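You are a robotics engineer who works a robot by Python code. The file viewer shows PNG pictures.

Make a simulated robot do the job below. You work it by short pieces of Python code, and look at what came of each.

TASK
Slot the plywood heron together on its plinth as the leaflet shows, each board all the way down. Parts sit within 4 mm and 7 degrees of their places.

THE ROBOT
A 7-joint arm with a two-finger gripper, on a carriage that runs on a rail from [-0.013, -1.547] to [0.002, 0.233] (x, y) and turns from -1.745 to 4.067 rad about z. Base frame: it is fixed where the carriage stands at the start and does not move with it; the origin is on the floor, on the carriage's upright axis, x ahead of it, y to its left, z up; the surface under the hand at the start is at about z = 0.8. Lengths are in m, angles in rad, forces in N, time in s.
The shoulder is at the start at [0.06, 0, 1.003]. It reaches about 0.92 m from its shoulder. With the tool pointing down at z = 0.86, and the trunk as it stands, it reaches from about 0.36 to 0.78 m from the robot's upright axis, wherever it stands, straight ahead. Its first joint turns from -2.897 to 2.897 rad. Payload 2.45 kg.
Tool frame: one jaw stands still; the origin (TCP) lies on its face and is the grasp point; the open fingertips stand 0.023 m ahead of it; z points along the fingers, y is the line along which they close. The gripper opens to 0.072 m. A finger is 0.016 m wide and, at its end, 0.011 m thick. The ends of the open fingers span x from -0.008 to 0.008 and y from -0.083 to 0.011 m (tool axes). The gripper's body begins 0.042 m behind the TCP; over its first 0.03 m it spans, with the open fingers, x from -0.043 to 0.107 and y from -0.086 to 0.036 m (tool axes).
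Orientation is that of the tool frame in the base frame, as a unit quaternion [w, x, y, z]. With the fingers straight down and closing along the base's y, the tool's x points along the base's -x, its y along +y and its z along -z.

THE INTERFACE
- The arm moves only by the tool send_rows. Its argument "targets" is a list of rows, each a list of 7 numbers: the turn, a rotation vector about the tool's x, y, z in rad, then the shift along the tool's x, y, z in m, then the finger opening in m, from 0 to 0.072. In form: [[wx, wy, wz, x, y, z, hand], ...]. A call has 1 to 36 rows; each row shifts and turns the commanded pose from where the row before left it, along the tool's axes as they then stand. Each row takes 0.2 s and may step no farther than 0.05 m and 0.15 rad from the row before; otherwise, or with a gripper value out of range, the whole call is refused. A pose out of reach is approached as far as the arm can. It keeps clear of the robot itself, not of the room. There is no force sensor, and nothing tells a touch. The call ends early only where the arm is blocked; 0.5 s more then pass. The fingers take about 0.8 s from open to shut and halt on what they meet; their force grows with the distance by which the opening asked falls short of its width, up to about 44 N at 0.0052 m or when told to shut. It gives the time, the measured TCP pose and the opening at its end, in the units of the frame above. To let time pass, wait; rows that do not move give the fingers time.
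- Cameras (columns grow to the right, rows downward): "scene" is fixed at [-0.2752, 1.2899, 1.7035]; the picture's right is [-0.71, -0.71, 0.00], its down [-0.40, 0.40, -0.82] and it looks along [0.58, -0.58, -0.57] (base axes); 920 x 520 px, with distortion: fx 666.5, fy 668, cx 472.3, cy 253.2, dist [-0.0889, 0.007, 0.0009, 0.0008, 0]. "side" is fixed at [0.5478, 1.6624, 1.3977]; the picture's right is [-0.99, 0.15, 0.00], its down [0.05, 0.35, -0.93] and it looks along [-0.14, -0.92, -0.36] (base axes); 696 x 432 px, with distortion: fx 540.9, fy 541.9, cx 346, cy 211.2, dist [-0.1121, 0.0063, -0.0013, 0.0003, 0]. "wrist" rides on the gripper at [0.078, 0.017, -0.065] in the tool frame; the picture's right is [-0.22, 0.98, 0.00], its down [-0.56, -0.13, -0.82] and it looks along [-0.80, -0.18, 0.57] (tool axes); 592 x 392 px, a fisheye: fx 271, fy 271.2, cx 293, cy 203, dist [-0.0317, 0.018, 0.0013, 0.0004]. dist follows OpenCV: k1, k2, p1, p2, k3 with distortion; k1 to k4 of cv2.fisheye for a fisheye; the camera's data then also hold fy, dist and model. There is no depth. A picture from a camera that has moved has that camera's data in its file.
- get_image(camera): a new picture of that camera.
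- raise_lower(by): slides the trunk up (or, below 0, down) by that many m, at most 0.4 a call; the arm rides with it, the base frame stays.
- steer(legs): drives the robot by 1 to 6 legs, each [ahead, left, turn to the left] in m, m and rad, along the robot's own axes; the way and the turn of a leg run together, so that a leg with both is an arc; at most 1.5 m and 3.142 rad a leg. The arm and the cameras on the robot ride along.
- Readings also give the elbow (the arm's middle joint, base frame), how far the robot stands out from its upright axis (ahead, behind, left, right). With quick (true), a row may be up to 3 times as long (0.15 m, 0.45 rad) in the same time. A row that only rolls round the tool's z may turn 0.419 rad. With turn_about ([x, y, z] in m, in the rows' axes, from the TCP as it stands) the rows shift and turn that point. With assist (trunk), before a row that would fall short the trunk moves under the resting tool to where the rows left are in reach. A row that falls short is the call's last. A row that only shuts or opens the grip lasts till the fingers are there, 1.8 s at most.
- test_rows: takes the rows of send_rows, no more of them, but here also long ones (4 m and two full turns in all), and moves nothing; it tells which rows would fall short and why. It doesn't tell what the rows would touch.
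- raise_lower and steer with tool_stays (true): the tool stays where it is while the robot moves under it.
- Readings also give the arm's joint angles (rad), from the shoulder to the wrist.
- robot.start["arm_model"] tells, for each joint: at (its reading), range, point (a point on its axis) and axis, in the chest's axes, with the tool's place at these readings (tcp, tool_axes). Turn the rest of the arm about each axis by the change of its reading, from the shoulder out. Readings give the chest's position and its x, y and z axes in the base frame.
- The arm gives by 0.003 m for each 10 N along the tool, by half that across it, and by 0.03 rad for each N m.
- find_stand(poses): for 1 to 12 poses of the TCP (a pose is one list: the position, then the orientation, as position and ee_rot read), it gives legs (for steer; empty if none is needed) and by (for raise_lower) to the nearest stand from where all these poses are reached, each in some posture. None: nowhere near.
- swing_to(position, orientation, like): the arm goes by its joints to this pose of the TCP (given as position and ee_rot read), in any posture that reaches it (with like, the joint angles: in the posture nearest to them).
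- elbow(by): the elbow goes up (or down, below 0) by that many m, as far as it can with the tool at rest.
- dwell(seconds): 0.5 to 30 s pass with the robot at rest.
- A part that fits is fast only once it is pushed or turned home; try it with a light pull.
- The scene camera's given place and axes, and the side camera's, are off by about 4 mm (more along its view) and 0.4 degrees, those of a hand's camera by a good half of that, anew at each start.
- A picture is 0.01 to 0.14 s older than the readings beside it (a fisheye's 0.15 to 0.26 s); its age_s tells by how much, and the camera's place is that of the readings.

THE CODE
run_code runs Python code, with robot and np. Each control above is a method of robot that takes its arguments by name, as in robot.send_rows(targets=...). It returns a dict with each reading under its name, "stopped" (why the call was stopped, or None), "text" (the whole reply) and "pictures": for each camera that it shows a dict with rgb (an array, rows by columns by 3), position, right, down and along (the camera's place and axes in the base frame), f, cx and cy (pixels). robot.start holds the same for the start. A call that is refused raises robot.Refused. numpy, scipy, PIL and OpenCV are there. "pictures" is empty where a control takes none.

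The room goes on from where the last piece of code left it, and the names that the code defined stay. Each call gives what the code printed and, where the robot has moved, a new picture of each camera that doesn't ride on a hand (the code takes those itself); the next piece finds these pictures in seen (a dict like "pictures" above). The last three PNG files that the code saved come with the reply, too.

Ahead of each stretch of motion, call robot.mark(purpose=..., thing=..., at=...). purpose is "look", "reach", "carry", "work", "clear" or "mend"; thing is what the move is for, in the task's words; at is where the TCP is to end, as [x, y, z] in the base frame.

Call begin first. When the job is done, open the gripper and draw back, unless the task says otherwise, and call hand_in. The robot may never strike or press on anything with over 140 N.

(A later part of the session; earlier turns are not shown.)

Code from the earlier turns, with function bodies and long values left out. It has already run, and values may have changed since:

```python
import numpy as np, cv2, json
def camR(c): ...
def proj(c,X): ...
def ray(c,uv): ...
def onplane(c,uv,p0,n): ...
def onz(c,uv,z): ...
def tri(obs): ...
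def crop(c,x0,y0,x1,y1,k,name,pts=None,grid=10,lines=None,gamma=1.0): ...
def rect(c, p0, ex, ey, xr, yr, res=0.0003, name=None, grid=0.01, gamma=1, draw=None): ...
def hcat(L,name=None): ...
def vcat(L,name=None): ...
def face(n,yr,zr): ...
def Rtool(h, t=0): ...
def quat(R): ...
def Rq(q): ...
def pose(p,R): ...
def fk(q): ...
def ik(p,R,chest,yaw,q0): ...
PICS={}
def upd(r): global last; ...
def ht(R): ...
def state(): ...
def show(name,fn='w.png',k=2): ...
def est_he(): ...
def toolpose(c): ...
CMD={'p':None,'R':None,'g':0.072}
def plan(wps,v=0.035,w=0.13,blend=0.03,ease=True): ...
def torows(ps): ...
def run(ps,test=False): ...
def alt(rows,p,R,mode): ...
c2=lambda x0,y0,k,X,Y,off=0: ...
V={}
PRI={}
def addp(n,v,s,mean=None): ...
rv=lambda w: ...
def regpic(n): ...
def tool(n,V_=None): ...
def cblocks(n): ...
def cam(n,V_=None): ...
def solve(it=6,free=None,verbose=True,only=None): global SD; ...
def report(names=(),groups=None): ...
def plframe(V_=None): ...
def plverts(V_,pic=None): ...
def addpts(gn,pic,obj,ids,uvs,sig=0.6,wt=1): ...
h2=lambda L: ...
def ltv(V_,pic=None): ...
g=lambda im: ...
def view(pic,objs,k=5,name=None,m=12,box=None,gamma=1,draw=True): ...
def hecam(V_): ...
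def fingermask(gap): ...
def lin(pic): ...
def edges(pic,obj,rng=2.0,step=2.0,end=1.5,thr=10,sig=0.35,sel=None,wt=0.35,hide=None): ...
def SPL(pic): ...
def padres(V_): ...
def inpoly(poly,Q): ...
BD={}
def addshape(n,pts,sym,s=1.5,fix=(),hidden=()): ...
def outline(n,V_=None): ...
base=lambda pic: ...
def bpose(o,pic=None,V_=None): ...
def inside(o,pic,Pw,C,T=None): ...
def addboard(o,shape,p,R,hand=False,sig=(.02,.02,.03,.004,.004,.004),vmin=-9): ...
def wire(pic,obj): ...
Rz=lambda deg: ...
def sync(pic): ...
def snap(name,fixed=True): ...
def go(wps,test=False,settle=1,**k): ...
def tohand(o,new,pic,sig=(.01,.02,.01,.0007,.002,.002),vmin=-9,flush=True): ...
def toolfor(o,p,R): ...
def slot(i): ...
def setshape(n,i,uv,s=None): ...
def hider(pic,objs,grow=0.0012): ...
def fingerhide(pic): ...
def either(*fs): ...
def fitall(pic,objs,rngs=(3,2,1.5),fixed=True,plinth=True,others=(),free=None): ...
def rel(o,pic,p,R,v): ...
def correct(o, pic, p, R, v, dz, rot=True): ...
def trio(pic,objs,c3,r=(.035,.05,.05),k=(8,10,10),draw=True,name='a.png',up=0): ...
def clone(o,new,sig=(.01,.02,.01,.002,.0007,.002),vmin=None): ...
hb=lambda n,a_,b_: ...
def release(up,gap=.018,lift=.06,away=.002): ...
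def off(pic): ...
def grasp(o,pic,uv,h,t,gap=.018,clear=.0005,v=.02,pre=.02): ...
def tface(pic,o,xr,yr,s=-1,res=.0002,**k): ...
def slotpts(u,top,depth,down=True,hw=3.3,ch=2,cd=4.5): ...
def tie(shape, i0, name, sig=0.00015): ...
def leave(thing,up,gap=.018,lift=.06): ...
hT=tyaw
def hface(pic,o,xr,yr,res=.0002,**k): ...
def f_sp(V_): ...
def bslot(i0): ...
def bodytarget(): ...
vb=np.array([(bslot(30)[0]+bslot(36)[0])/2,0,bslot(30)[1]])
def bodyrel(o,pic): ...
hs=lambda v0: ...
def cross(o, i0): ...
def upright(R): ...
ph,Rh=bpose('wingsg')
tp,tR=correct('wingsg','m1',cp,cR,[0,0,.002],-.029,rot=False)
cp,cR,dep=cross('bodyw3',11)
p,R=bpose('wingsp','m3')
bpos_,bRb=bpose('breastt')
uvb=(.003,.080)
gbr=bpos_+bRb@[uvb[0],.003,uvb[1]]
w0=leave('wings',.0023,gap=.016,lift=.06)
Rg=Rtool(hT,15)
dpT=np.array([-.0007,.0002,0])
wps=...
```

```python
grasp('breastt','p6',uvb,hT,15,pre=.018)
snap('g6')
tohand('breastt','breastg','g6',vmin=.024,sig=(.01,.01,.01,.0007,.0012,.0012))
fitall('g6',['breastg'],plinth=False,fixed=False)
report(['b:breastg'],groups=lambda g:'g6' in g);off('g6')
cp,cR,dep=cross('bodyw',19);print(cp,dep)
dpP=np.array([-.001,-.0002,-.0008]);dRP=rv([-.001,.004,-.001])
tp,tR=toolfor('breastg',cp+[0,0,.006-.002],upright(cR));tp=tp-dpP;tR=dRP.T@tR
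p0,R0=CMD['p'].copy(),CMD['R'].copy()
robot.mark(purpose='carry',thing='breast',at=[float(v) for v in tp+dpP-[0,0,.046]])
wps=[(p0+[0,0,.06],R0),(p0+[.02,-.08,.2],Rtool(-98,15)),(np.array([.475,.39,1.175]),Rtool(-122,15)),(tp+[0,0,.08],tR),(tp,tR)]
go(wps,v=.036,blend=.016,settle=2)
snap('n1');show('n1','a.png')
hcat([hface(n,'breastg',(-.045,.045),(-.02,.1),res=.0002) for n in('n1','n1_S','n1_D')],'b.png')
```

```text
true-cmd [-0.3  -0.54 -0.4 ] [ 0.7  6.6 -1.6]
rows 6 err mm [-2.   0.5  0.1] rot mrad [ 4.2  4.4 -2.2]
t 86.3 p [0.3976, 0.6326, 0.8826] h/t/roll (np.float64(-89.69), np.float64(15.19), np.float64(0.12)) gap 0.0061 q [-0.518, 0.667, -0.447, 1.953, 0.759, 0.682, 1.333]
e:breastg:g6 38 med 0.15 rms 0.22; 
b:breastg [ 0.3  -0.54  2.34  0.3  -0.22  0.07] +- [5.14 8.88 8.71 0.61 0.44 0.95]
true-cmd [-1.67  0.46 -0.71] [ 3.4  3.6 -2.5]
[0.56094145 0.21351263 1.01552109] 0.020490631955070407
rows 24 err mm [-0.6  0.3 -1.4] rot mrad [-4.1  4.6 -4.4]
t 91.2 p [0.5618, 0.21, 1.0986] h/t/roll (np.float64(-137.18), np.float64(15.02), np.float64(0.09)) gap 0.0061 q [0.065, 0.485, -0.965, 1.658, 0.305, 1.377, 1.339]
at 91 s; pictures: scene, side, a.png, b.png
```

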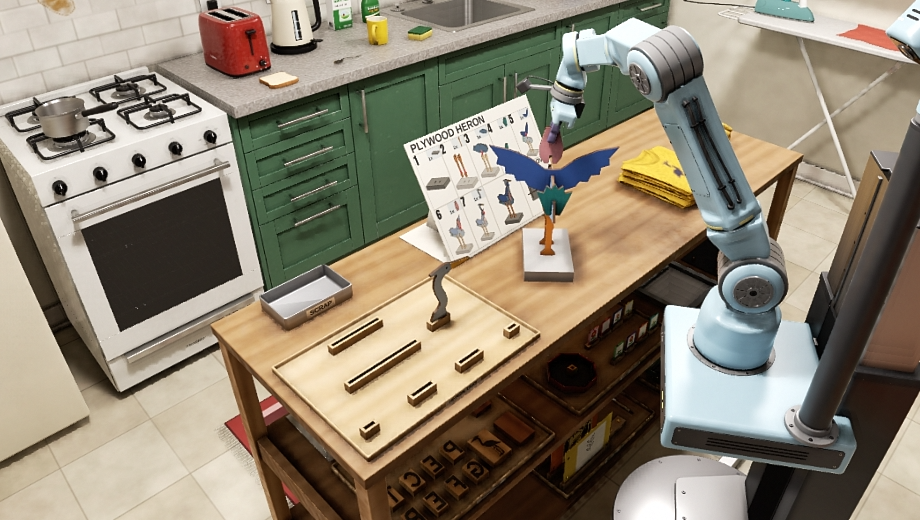

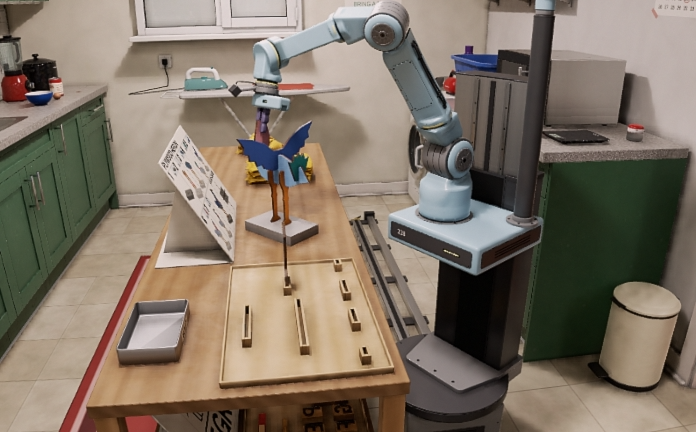

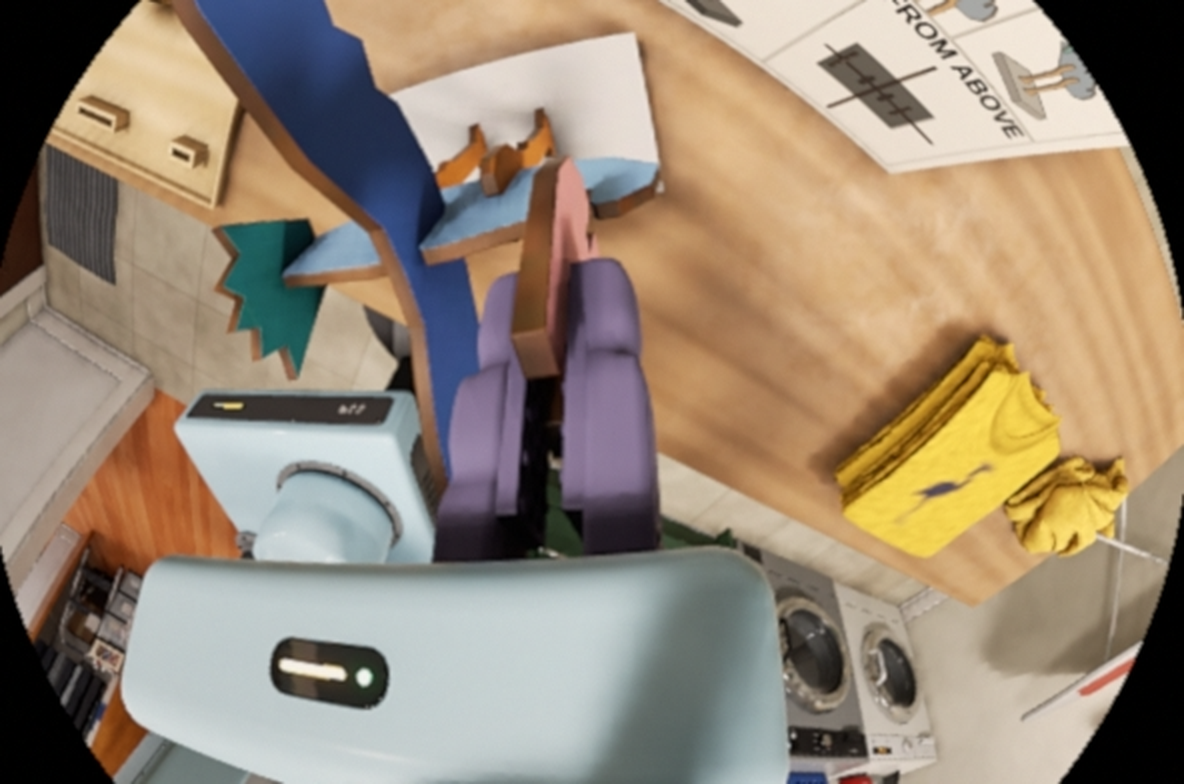

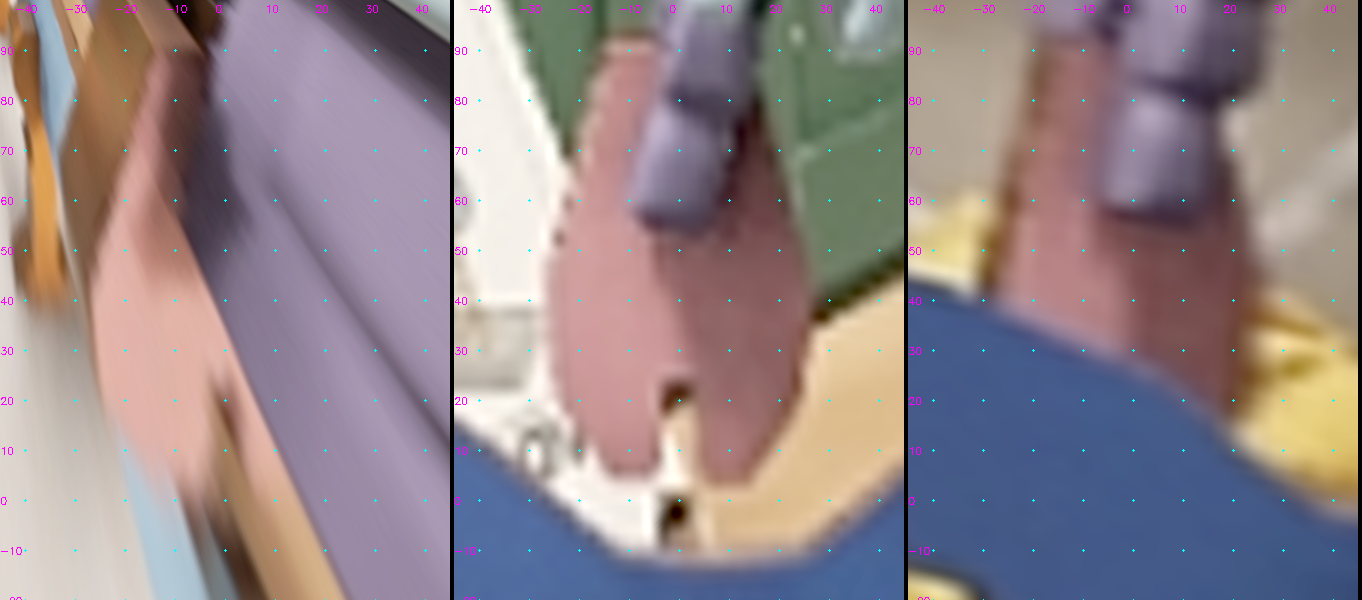

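```python
BD['breastg']['vmin']=-9
for i,uv in {6:(14,3),7:(5.2,3),8:(3.25,7.5),9:(3.25,23)}.items():
    V['s:breast'][2*i+1]=PRI['s:breast'][0][2*i+1]=uv[1]/1000
clone('bodyw','bodyb',sig=(.02,.03,.02,.002,.0015,.001));clone('tails','tailb',sig=(.03,.03,.03,.002,.002,.002))
fitall('n1',['breastg','bodyb','wingss','tailb'],others=['leg1w','leg2w'],rngs=(4,3,2,1.5))
report(['b:breastg','b:bodyb','b:wingss','p:n1'],groups=lambda g:'n1' in g)
print((outline('breast')[:10]*1000).round(1).tolist())
cp,cR,dep=cross('bodyb',19);print(cp,dep)
rel('breastg','n1',cp,cR,[0,0,.003]);off('n1')
print('body');rel('bodyb',None,*bodytarget(),vb)
print('tail');rel('tailb',None,*cross('bodyb',2)[:2],[0,0,.002])
print('wings');rel('wingss',None,*cross('bodyb',11)[:2],[0,0,.002])
vcat([trio('n1',['breastg','bodyb'],cp,r=(.033,.05,.06),k=(4,10,10),draw=dr,name=None) for dr in(True,False)],'a.png')
view('n1',['tailb','bodyb','wingss','breastg'],4,'b.png',box=(70,0,345,260))
```

```text
e:plinth:n1 44 med 0.04 rms 0.12; e:breastg:n1 78 med 0.12 rms 0.22; e:bodyb:n1 249 med 0.22 rms 0.35; e:wingss:n1 302 med 0.10 rms 0.22; e:tailb:n1 219 med 0.19 rms 0.30; e:plinth:n1_S 82 med 0.11 rms 0.16; e:breastg:n1_S 82 med 0.16 rms 0.27; e:bodyb:n1_S 43 med 0.27 rms 0.39; e:wingss:n1_S 202 med 0.10 rms 0.27; e:tailb:n1_S 86 med 0.15 rms 0.29; e:plinth:n1_D 67 med 0.07 rms 0.16; e:breastg:n1_D 31 med 0.15 rms 0.20; e:bodyb:n1_D 65 med 0.16 rms 0.30; e:wingss:n1_D 145 med 0.17 rms 0.27; e:tailb:n1_D 58 med 0.23 rms 0.30; 
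b:breastg [ 2.25  0.17 -0.59  0.05 -0.17  0.81] +- [2.28 5.09 4.74 0.35 0.16 0.56]
b:bodyb [ 1.35  3.1  -3.93 -0.17 -0.1  -0.25] +- [1.75 3.46 1.49 0.29 0.29 0.36]
b:wingss [3.32 2.52 0.5  0.35 0.1  0.12] +- [1.59 1.17 1.26 0.21 0.25 0.36]
p:n1 [ 0.03 -0.23  0.15  0.31 -0.34  0.78] +- [0.87 0.84 0.93 0.24 0.25 0.28]
[[3.2, 70.4], [3.2, 85.2], [5.2, 91.0], [13.9, 90.8], [27.0, 42.6], [25.2, 22.3], [14.6, 3.1], [5.2, 2.9], [3.2, 6.3], [3.2, 23.4]]
[0.56067374 0.21302509 1.01508636] 0.020477061944974777
point off (along, across, up) mm [-0.73  0.62  6.44] turn mrad [ 9.6 -4.2 -1.3]
true-cmd [-0.34 -0.29 -1.  ] [-5.1  3.6 -3.3]
body
point off (along, across, up) mm [ -0.3    0.27 -42.66] turn mrad [2.3 4.4 6.2]
tail
point off (along, across, up) mm [  0.05  -0.08 -39.27] turn mrad [ 8.8  1.2 -5.6]
wings
point off (along, across, up) mm [  0.34  -0.25 -41.32] turn mrad [ 5.3 -2.  11.7]
at 91 s; pictures: a.png, b.png
```

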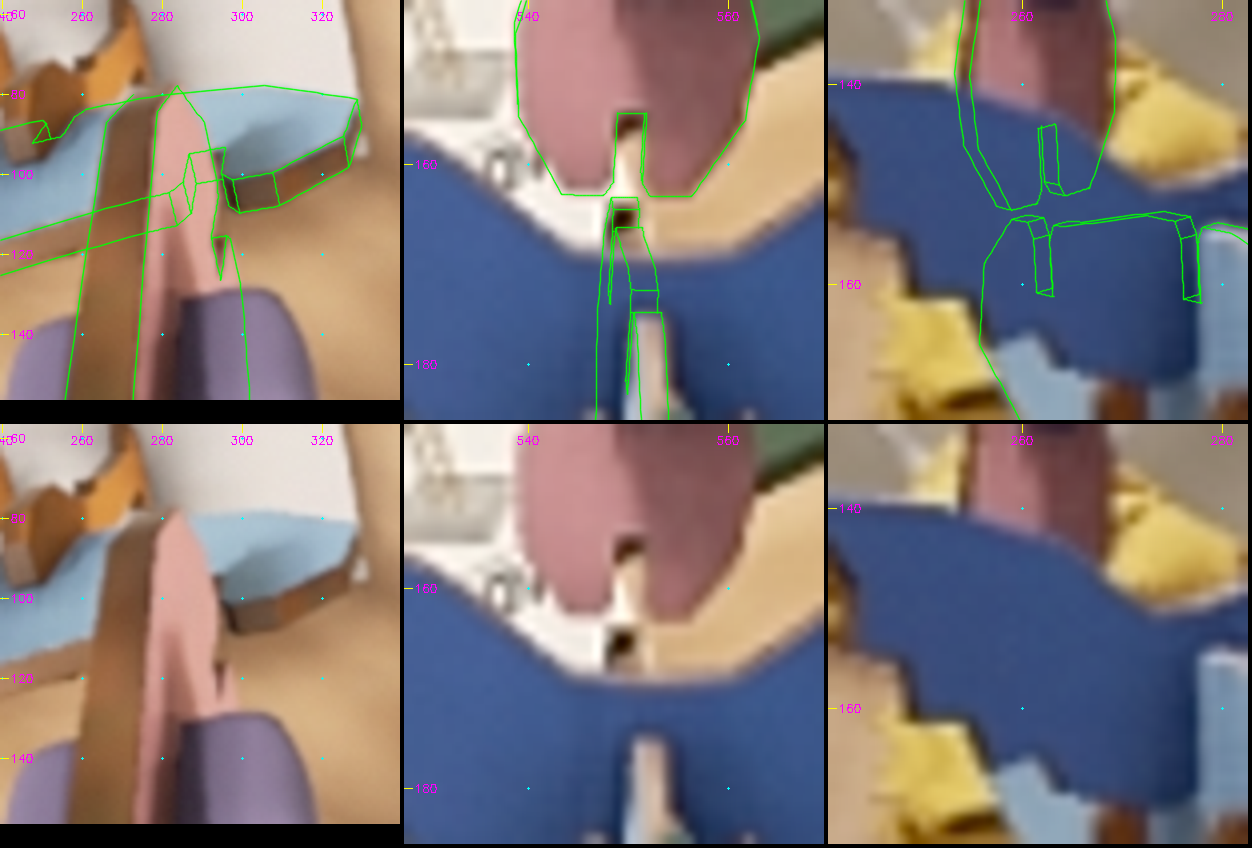

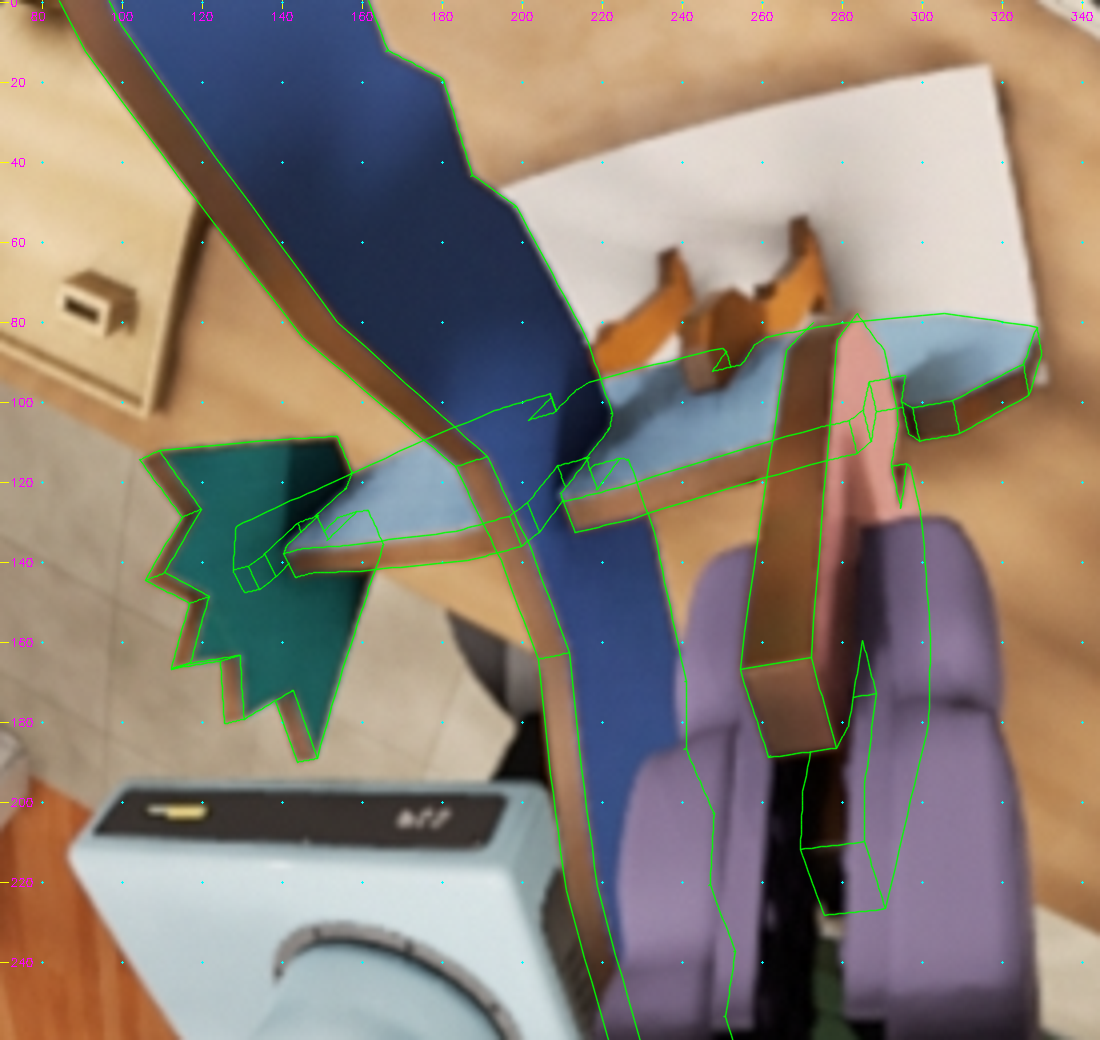

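```python
tp,tR=correct('breastg','n1',cp,cR,[0,0,.003],-.029,rot=False)
go([(tp+[0,0,.027],tR),(tp,tR)],v=.007,blend=.002,settle=1)
snap('n2');clone('breastg','breasth');clone('bodyb','bodyb2',sig=(.01,.01,.01,.001,.001,.001))
fitall('n2',['breasth','bodyb2'],others=['leg1w','leg2w','tailb','wingss'],rngs=(3,2,1.5))
report(['b:breasth','b:bodyb2','p:n2'],groups=lambda g:'n2' in g)
cp,cR,dep=cross('bodyb2',19)
rel('breasth','n2',cp,cR,[0,0,.003]);off('n2')
vcat([trio('n2',['breasth','bodyb2'],cp,r=(.033,.05,.06),k=(4,10,10),draw=dr,name=None) for dr in(True,False)],'a.png')
```

```text
rows 9 err mm [-1.1  1.2 -1.5] rot mrad [-4.3  4.3 -1.9]
t 93.1 p [0.5604, 0.2109, 1.0631] h/t/roll (np.float64(-137.03), np.float64(15.03), np.float64(0.11)) gap 0.0061 q [0.072, 0.515, -0.946, 1.728, 0.387, 1.283, 1.312]
e:plinth:n2 45 med 0.06 rms 0.10; e:breasth:n2 64 med 0.13 rms 0.33; e:bodyb2:n2 224 med 0.20 rms 0.37; e:plinth:n2_S 82 med 0.11 rms 0.14; e:breasth:n2_S 45 med 0.19 rms 0.26; e:bodyb2:n2_S 43 med 0.33 rms 0.39; e:plinth:n2_D 67 med 0.07 rms 0.16; e:breasth:n2_D 12 med 0.11 rms 0.13; e:bodyb2:n2_D 69 med 0.23 rms 0.36; 
b:breasth [-1.42 -0.37 -6.82  0.55  0.07 -0.64] +- [2.71 8.68 7.1  0.55 0.22 0.74]
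b:bodyb2 [ 0.4   3.56  3.06 -0.29  0.58 -0.68] +- [1.81 3.16 1.6  0.27 0.28 0.37]
p:n2 [-0.26  0.34 -0.2  -0.01 -0.14  1.13] +- [0.97 0.96 1.01 0.26 0.27 0.34]
point off (along, across, up) mm [ -0.1   -0.13 -26.47] turn mrad [11.9 -5.  -9.2]
true-cmd [-0.78  0.39 -0.14] [-5.3  3.6 -1.3]
at 93 s; pictures: scene, side, a.png
```

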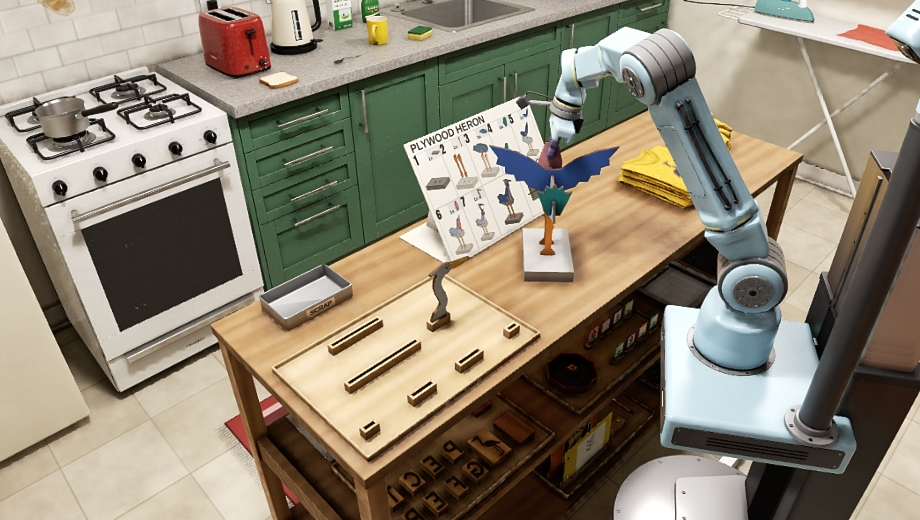

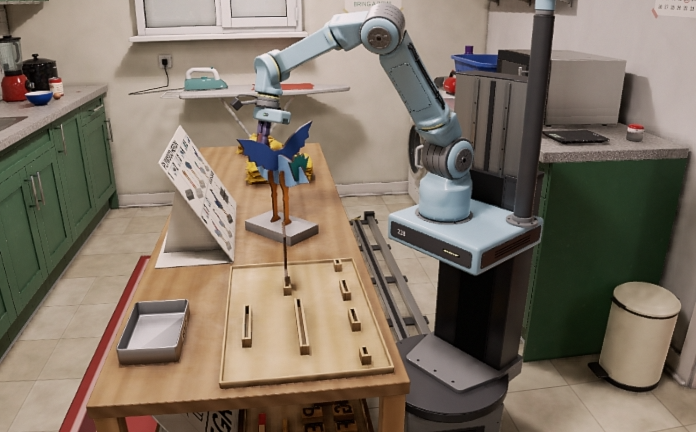

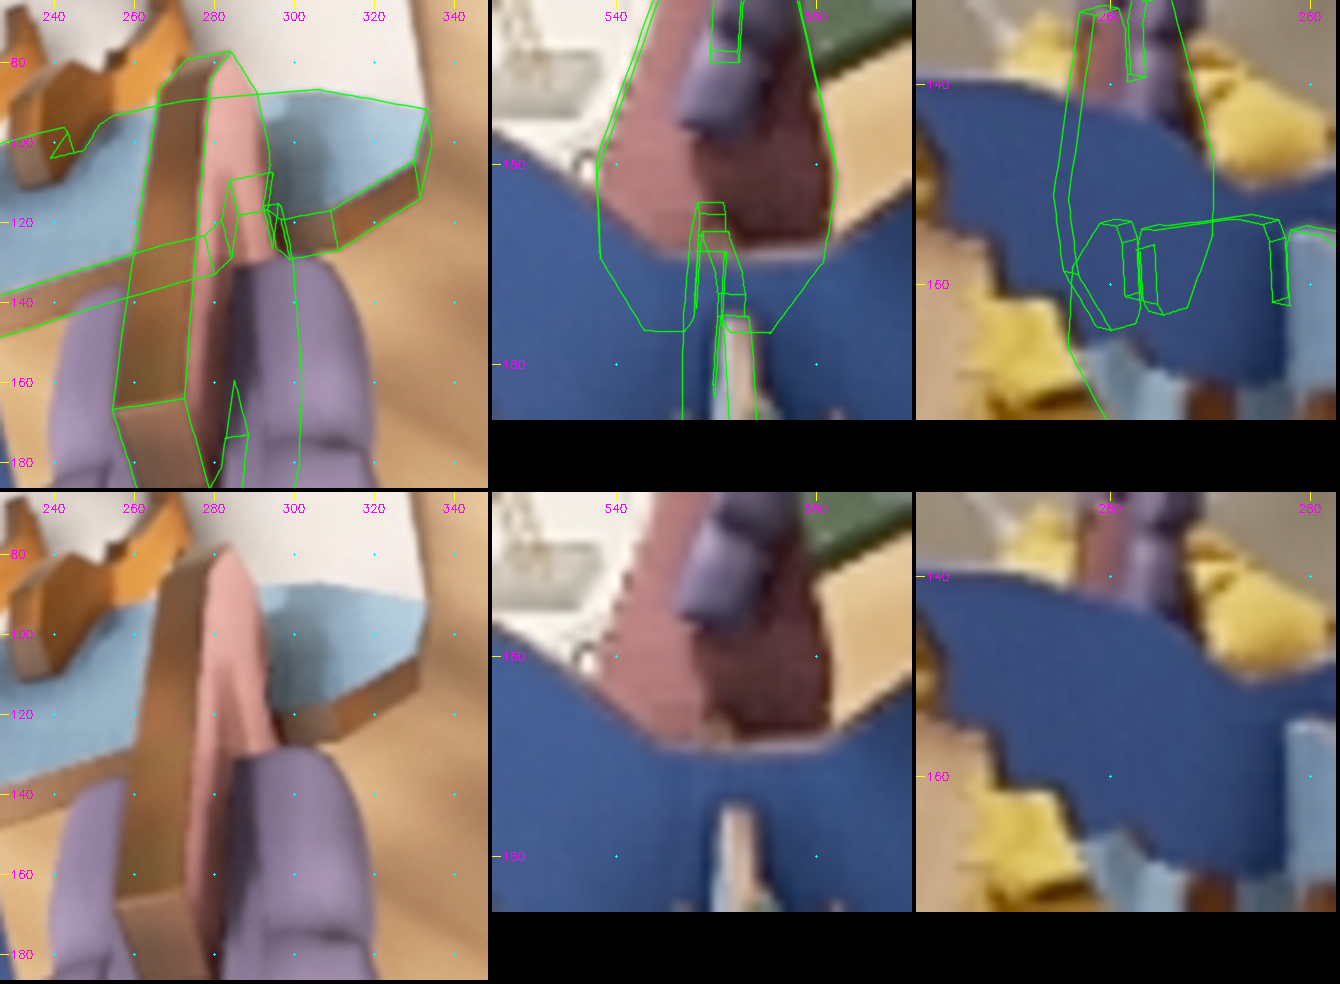

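```python
robot.mark(purpose='work',thing='breast',at=[float(v) for v in tool('n2')[0]-[0,0,.013]])
go([(CMD['p']+[0,0,-.0158],CMD['R'])],v=.005,settle=2)
snap('n3');clone('breastg','breastp',sig=(.005,.01,.005,.0007,.0004,.0007));clone('bodyb','bodyb3',sig=(.02,.03,.01,.0015,.0015,.001));clone('wingss','wingss3',sig=(.02,.02,.02,.002,.002,.001));clone('tailb','tailb3',sig=(.03,.02,.02,.002,.002,.002))
fitall('n3',['breastp','bodyb3','wingss3','tailb3'],others=['leg1w','leg2w'],rngs=(5,3,2,1.5))
report(['b:breastp','b:bodyb3','p:n3'],groups=lambda g:'n3' in g)
cp,cR,dep=cross('bodyb3',19)
rel('breastp','n3',cp,cR,[0,0,.003]);off('n3');rel('bodyb3',None,*bodytarget(),vb)
vcat([trio('n3',['breastp','bodyb3'],cp,r=(.033,.05,.06),k=(4,10,10),draw=dr,name=None) for dr in(True,False)],'a.png')
view('n3',['tailb3','bodyb3','wingss3','breastp'],4,'b.png',box=(50,0,350,280))
```

```text
rows 7 err mm [-0.6 -0.2  2.3] rot mrad [-3.4  2.8 -4.5]
t 94.6 p [0.5609, 0.2095, 1.0511] h/t/roll (np.float64(-137.19), np.float64(15.13), np.float64(0.13)) gap 0.0061 q [0.08, 0.531, -0.935, 1.752, 0.422, 1.25, 1.297]
e:plinth:n3 49 med 0.07 rms 0.11; e:breastp:n3 63 med 0.16 rms 0.30; e:bodyb3:n3 222 med 0.17 rms 0.35; e:wingss3:n3 314 med 0.09 rms 0.20; e:tailb3:n3 228 med 0.16 rms 0.30; e:plinth:n3_S 82 med 0.11 rms 0.14; e:breastp:n3_S 38 med 0.17 rms 0.28; e:bodyb3:n3_S 37 med 0.37 rms 0.45; e:wingss3:n3_S 204 med 0.12 rms 0.25; e:tailb3:n3_S 82 med 0.16 rms 0.34; e:plinth:n3_D 67 med 0.07 rms 0.15; e:breastp:n3_D 8 med 0.17 rms 0.26; e:bodyb3:n3_D 61 med 0.23 rms 0.35; e:wingss3:n3_D 126 med 0.19 rms 0.27; e:tailb3:n3_D 61 med 0.19 rms 0.28; 
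b:breastp [-2.09 -0.85 -2.38  0.2   0.01 -0.17] +- [2.21 6.15 4.43 0.38 0.18 0.5 ]
b:bodyb3 [ 1.27 30.87 -6.02 -1.21  1.71  0.53] +- [1.72 3.1  1.49 0.26 0.27 0.32]
p:n3 [ 0.02  0.36  0.5   0.18  0.49 -0.34] +- [0.86 0.81 0.92 0.21 0.23 0.24]
point off (along, across, up) mm [  0.14   1.07 -40.39] turn mrad [38.1 -4.4  2.7]
true-cmd [-0.83 -0.51  1.91] [-4.   1.7 -3.2]
point off (along, across, up) mm [ -2.26   0.57 -42.03] turn mrad [ 3.8 34.7  0.3]
at 95 s; pictures: scene, side, a.png, b.png
```

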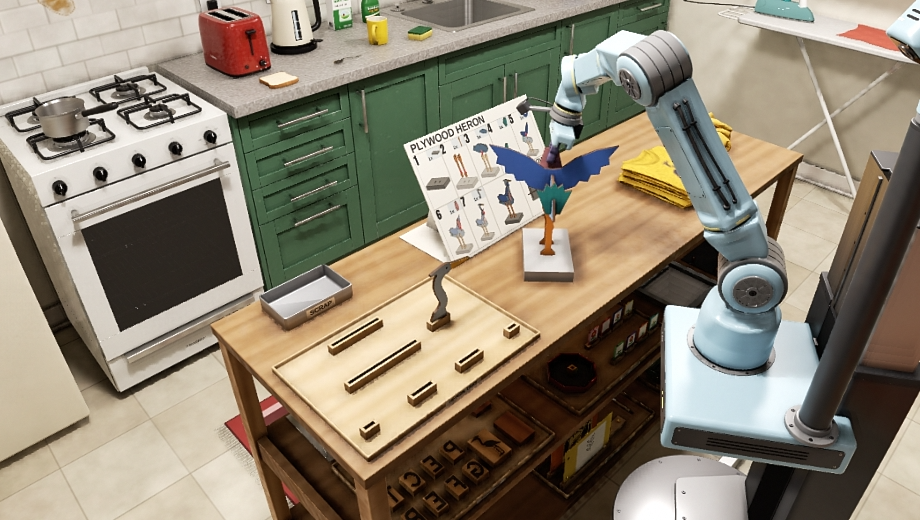

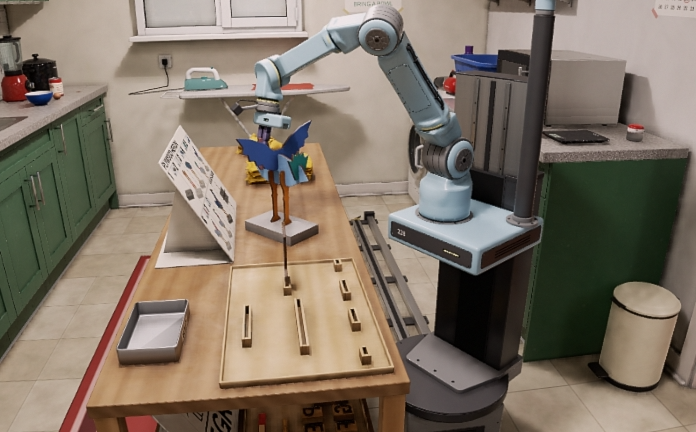

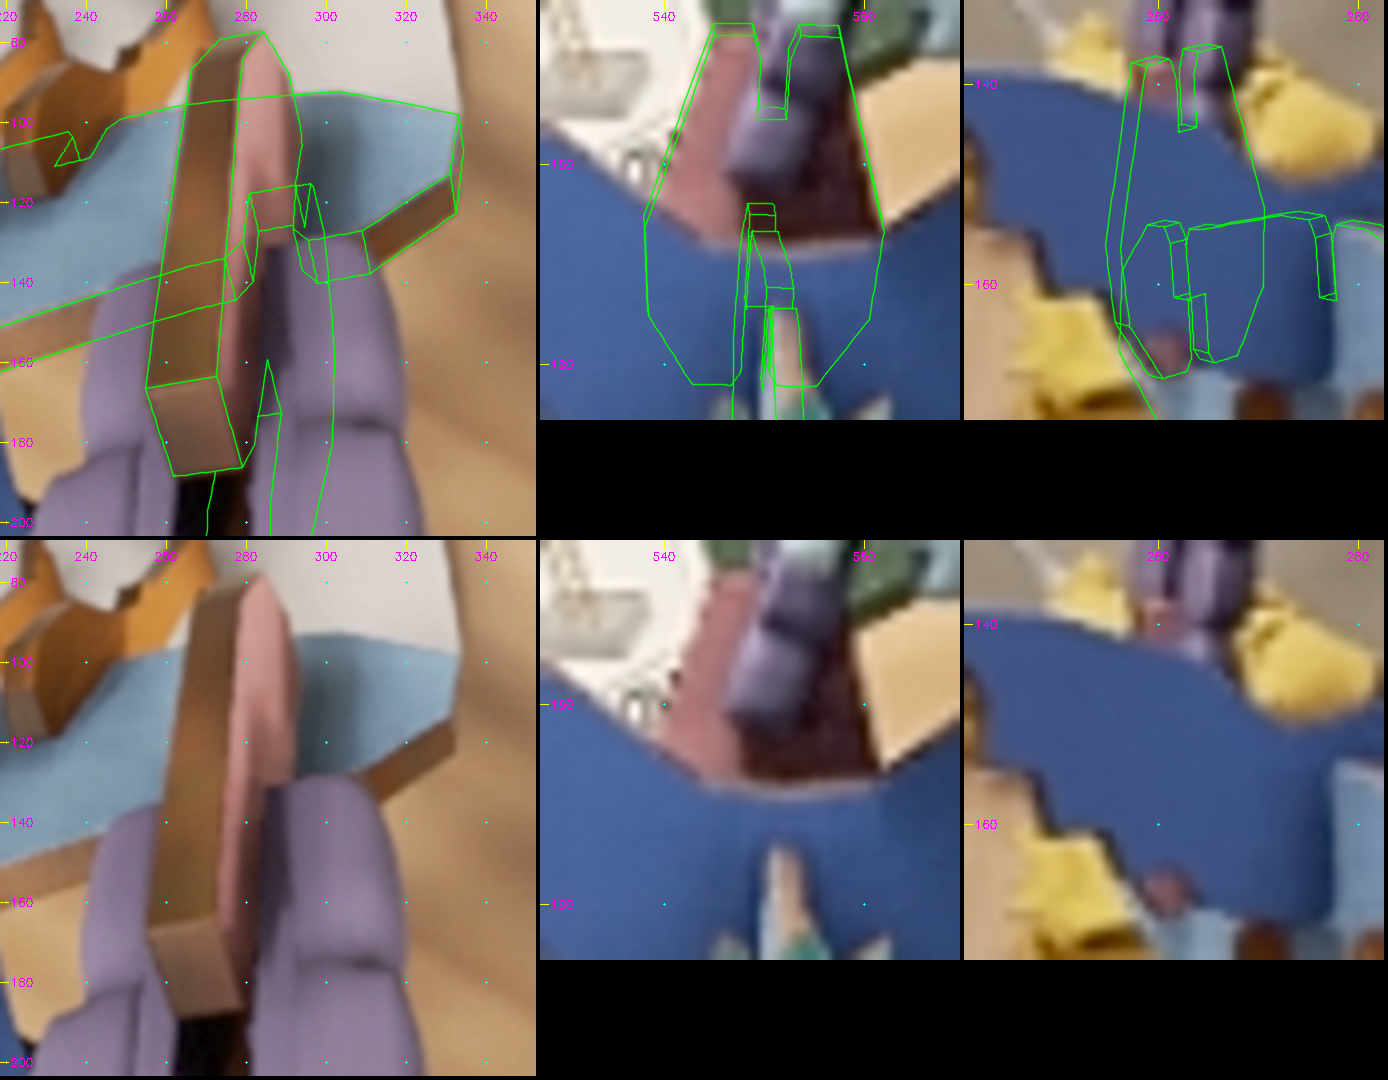

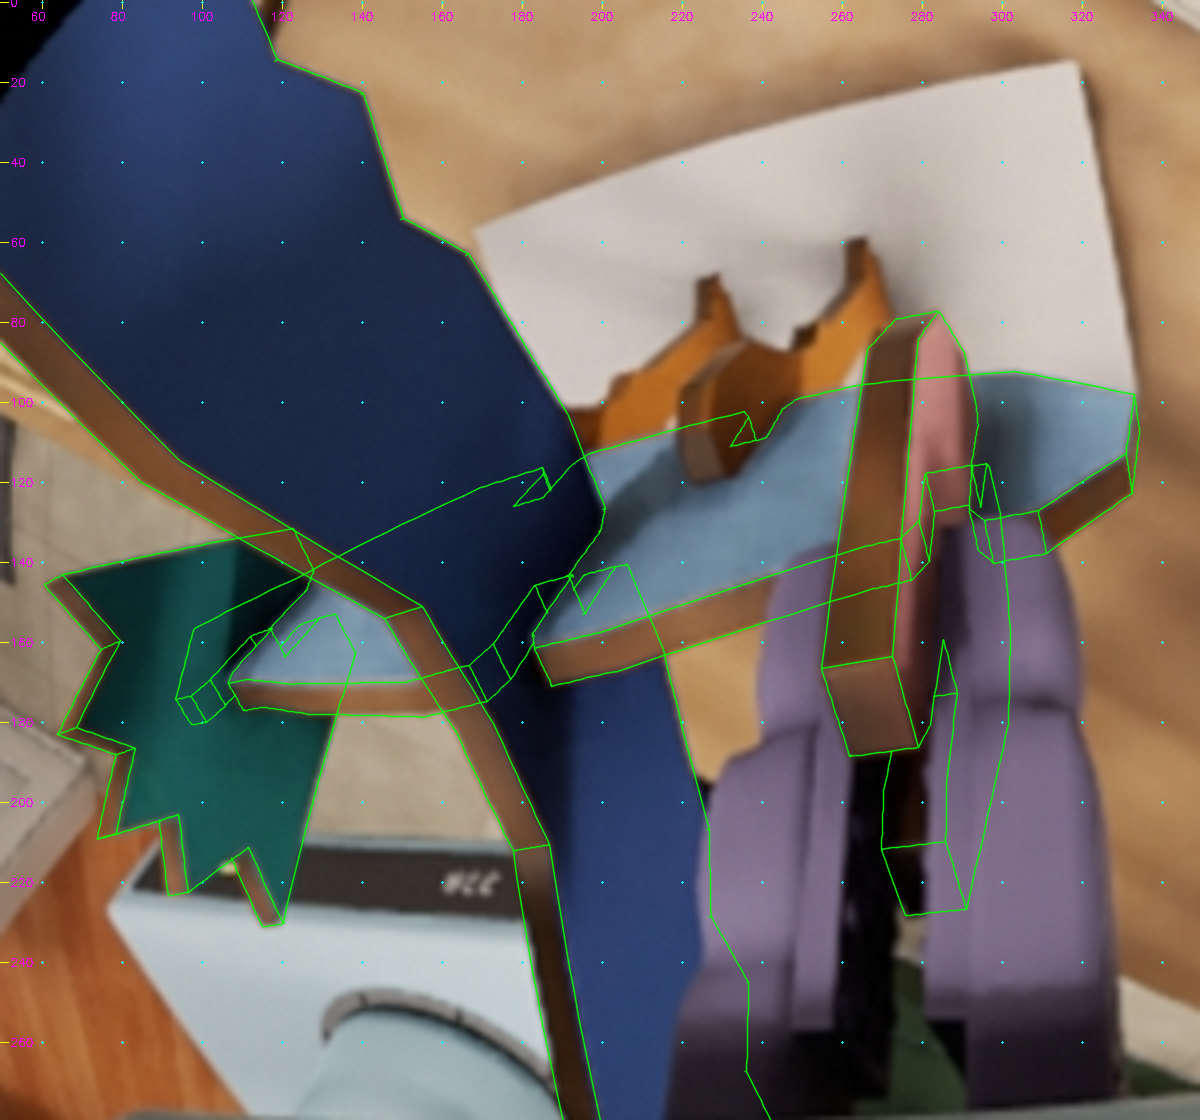

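```python
npos,nR=bpose('neckt');uvn=(.006,.135);gn_=npos+nR@[uvn[0],.003,uvn[1]]
w0=leave('breast',.0035,gap=.016,lift=.085)
robot.mark(purpose='reach',thing='neck',at=[float(v) for v in gn_])
Rg=Rtool(hT,15);dpT=np.array([-.0009,.0,0])
wps=w0+[(np.array([.53,.37,1.14]),Rtool(-120,15),.022),(gn_+[.004,-.03,.10]-dpT,Rg,.022),(gn_+[.004,0,.045]-dpT,Rg,.022)]
go(wps,v=.038,blend=.018,settle=2)
snap('p7')
for rg in(4,2.5,1.5):
    edges('p7','neckt',rng=rg,step=1.5,end=1.2);solve(2)
report(['b:neckt','p:p7'],groups=lambda g:'p7' in g);print(bpose('neckt')[0]);off('p7')
hcat([view('p7',['neckt'],5,m=6,gamma=.7),crop(PICS['p7_S'],485,135,625,290,6,None)],'b.png');show('p7','a.png')
```

```text
rows 2 err mm [-1.8 -0.  -0.4] rot mrad [ 0.1  3.9 -1.4]
t 95.3 p [0.5597, 0.2097, 1.0519] h/t/roll (np.float64(-137.01), np.float64(15.22), np.float64(-0.06)) gap 0.0158 q [0.082, 0.527, -0.934, 1.749, 0.417, 1.258, 1.299]
rows 18 err mm [ 0.6 -0.4 -1.7] rot mrad [ 2.   2.1 -0.1]
t 99.0 p [0.5297, 0.5916, 0.9808] h/t/roll (np.float64(-89.66), np.float64(15.11), np.float64(-0.12)) gap 0.0219 q [-0.36, 0.698, -0.618, 1.56, 0.438, 1.182, 1.255]
e:neckt:p7 196 med 0.32 rms 0.53; 
b:neckt [-0.75  0.11 -6.97  0.76 -0.04 -0.57] +- [1.11 0.99 1.77 0.22 0.49 0.43]
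p:p7 [-0.92 -0.93  0.09  0.34 -0.18 -0.  ] +- [1.11 1.04 1.15 0.21 0.25 0.48]
[0.52123985 0.59795505 0.80243079]
true-cmd [ 0.85 -0.64 -1.85] [2.6 0.4 0.4]
at 99 s; pictures: scene, side, b.png, a.png
```

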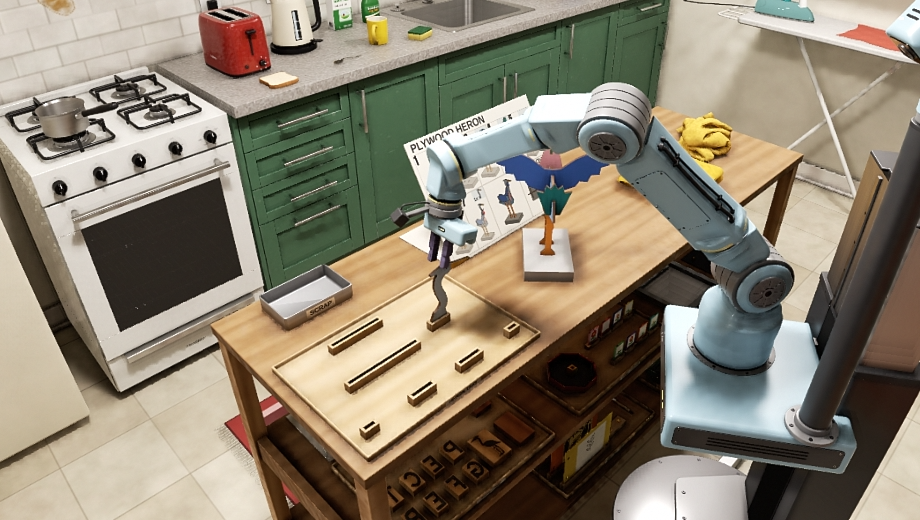

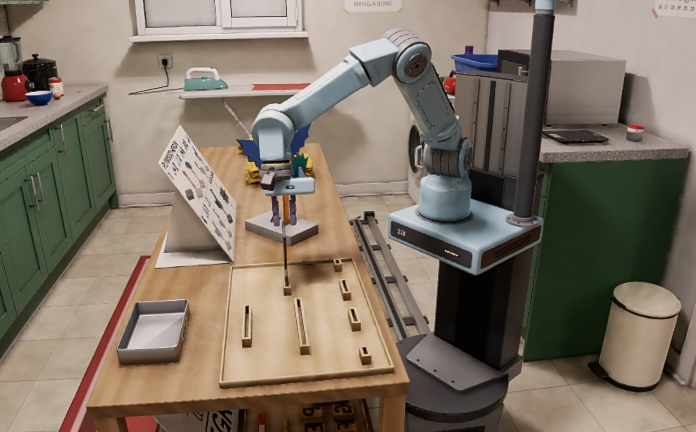

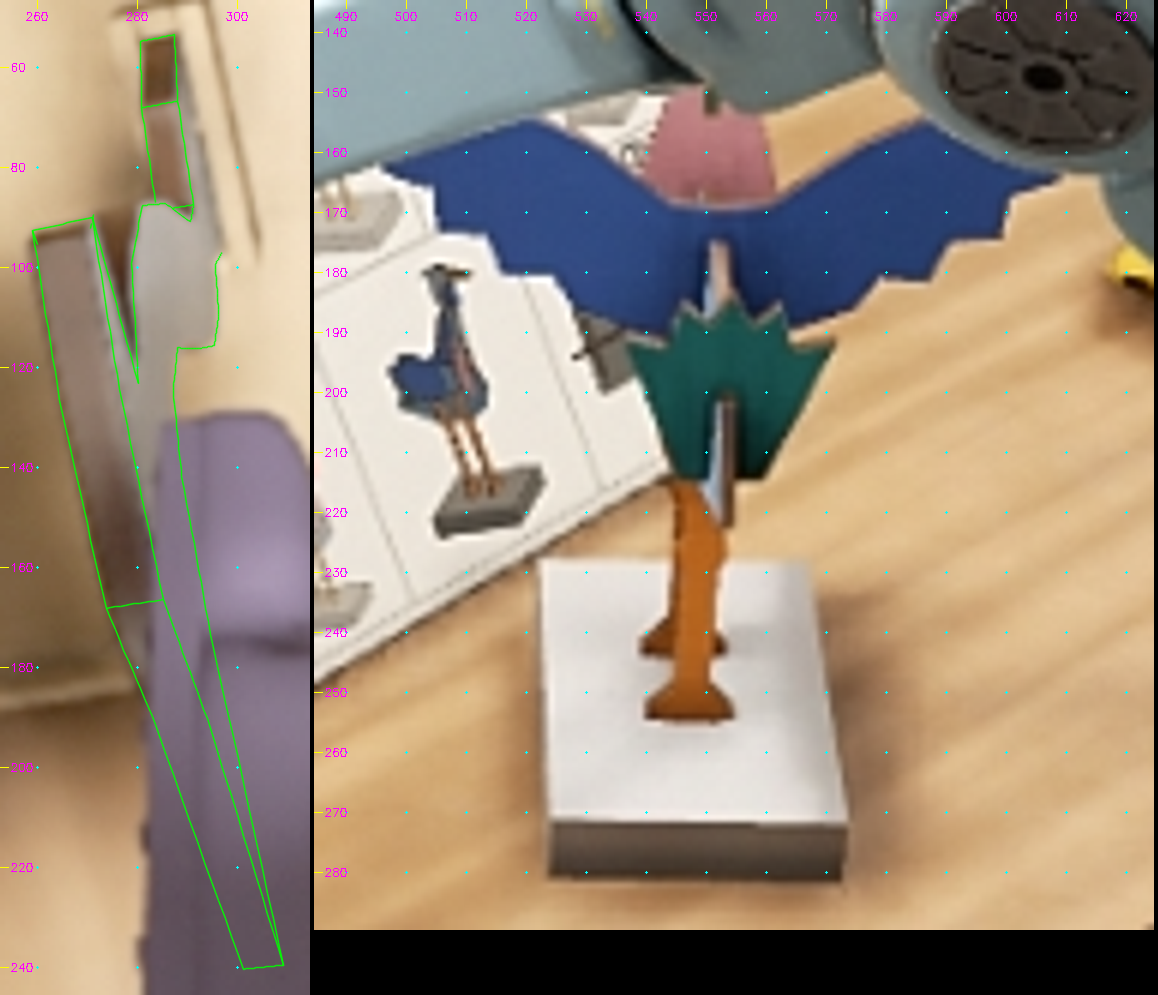

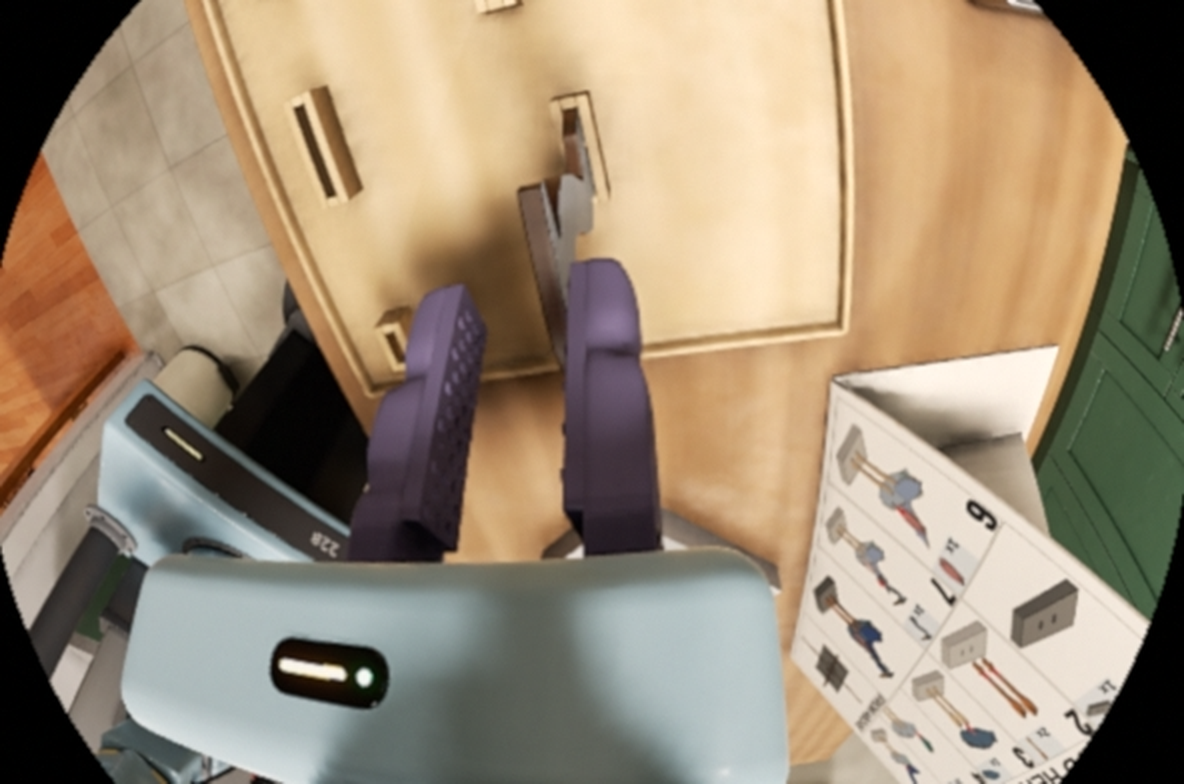

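```python
grasp('neckt','p7',uvn,hT-.3,15,pre=.018)
snap('g7')
p0,R0=CMD['p'].copy(),CMD['R'].copy()
cp,cR,dep=cross('bodyb',19)
robot.mark(purpose='carry',thing='neck',at=[float(v) for v in cp+[.006,-.002,.14]])
go([(p0+[0,0,.06],R0)],v=.025,settle=1)
snap('l7')
tohand('neckt','neckg','g7',vmin=.024,sig=(.01,.01,.01,.0007,.0012,.0012))
fitall('g7',['neckg'],plinth=False,fixed=False)
report(['b:neckg'],groups=lambda g:'g7' in g);off('g7')
p,R=bpose('neckt');ol=outline('neck')
hcat([hface('l7_S','neckg',(-.035,.1),(-.01,.155),res=.00018,draw=[ol]),rect(cam('p6'),p-R[:,1]*.003,R[:,0],R[:,2],(-.035,.1),(-.01,.155),res=.00018,gamma=.7,draw=[ol])],'a.png')
view('l7',['neckg'],6,'b.png',box=(235,40,330,220),draw=False)
```

```text
true-cmd [ 0.85 -0.64 -1.85] [2.6 0.4 0.4]
rows 6 err mm [-0.2 -0.2  0.5] rot mrad [ 1.6  3.7 -4.3]
t 101.2 p [0.5238, 0.5924, 0.9398] h/t/roll (np.float64(-90.22), np.float64(14.94), np.float64(-0.19)) gap 0.0061 q [-0.358, 0.744, -0.592, 1.618, 0.524, 1.079, 1.241]
rows 5 err mm [-1.1  0.  -1.4] rot mrad [ 3.2  2.1 -3.1]
t 102.4 p [0.5229, 0.5926, 0.9979] h/t/roll (np.float64(-90.15), np.float64(15.03), np.float64(-0.1)) gap 0.0061 q [-0.38, 0.668, -0.63, 1.559, 0.401, 1.208, 1.288]
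e:neckg:g7 117 med 0.17 rms 0.41; 
b:neckg [ 3.57  3.94  8.12  0.35  0.24 -0.17] +- [1.76 2.7  4.99 0.59 0.17 0.84]
true-cmd [-0.68  0.03  0.25] [ 1.4  4.2 -3.8]
at 102 s; pictures: scene, side, a.png, b.png
```

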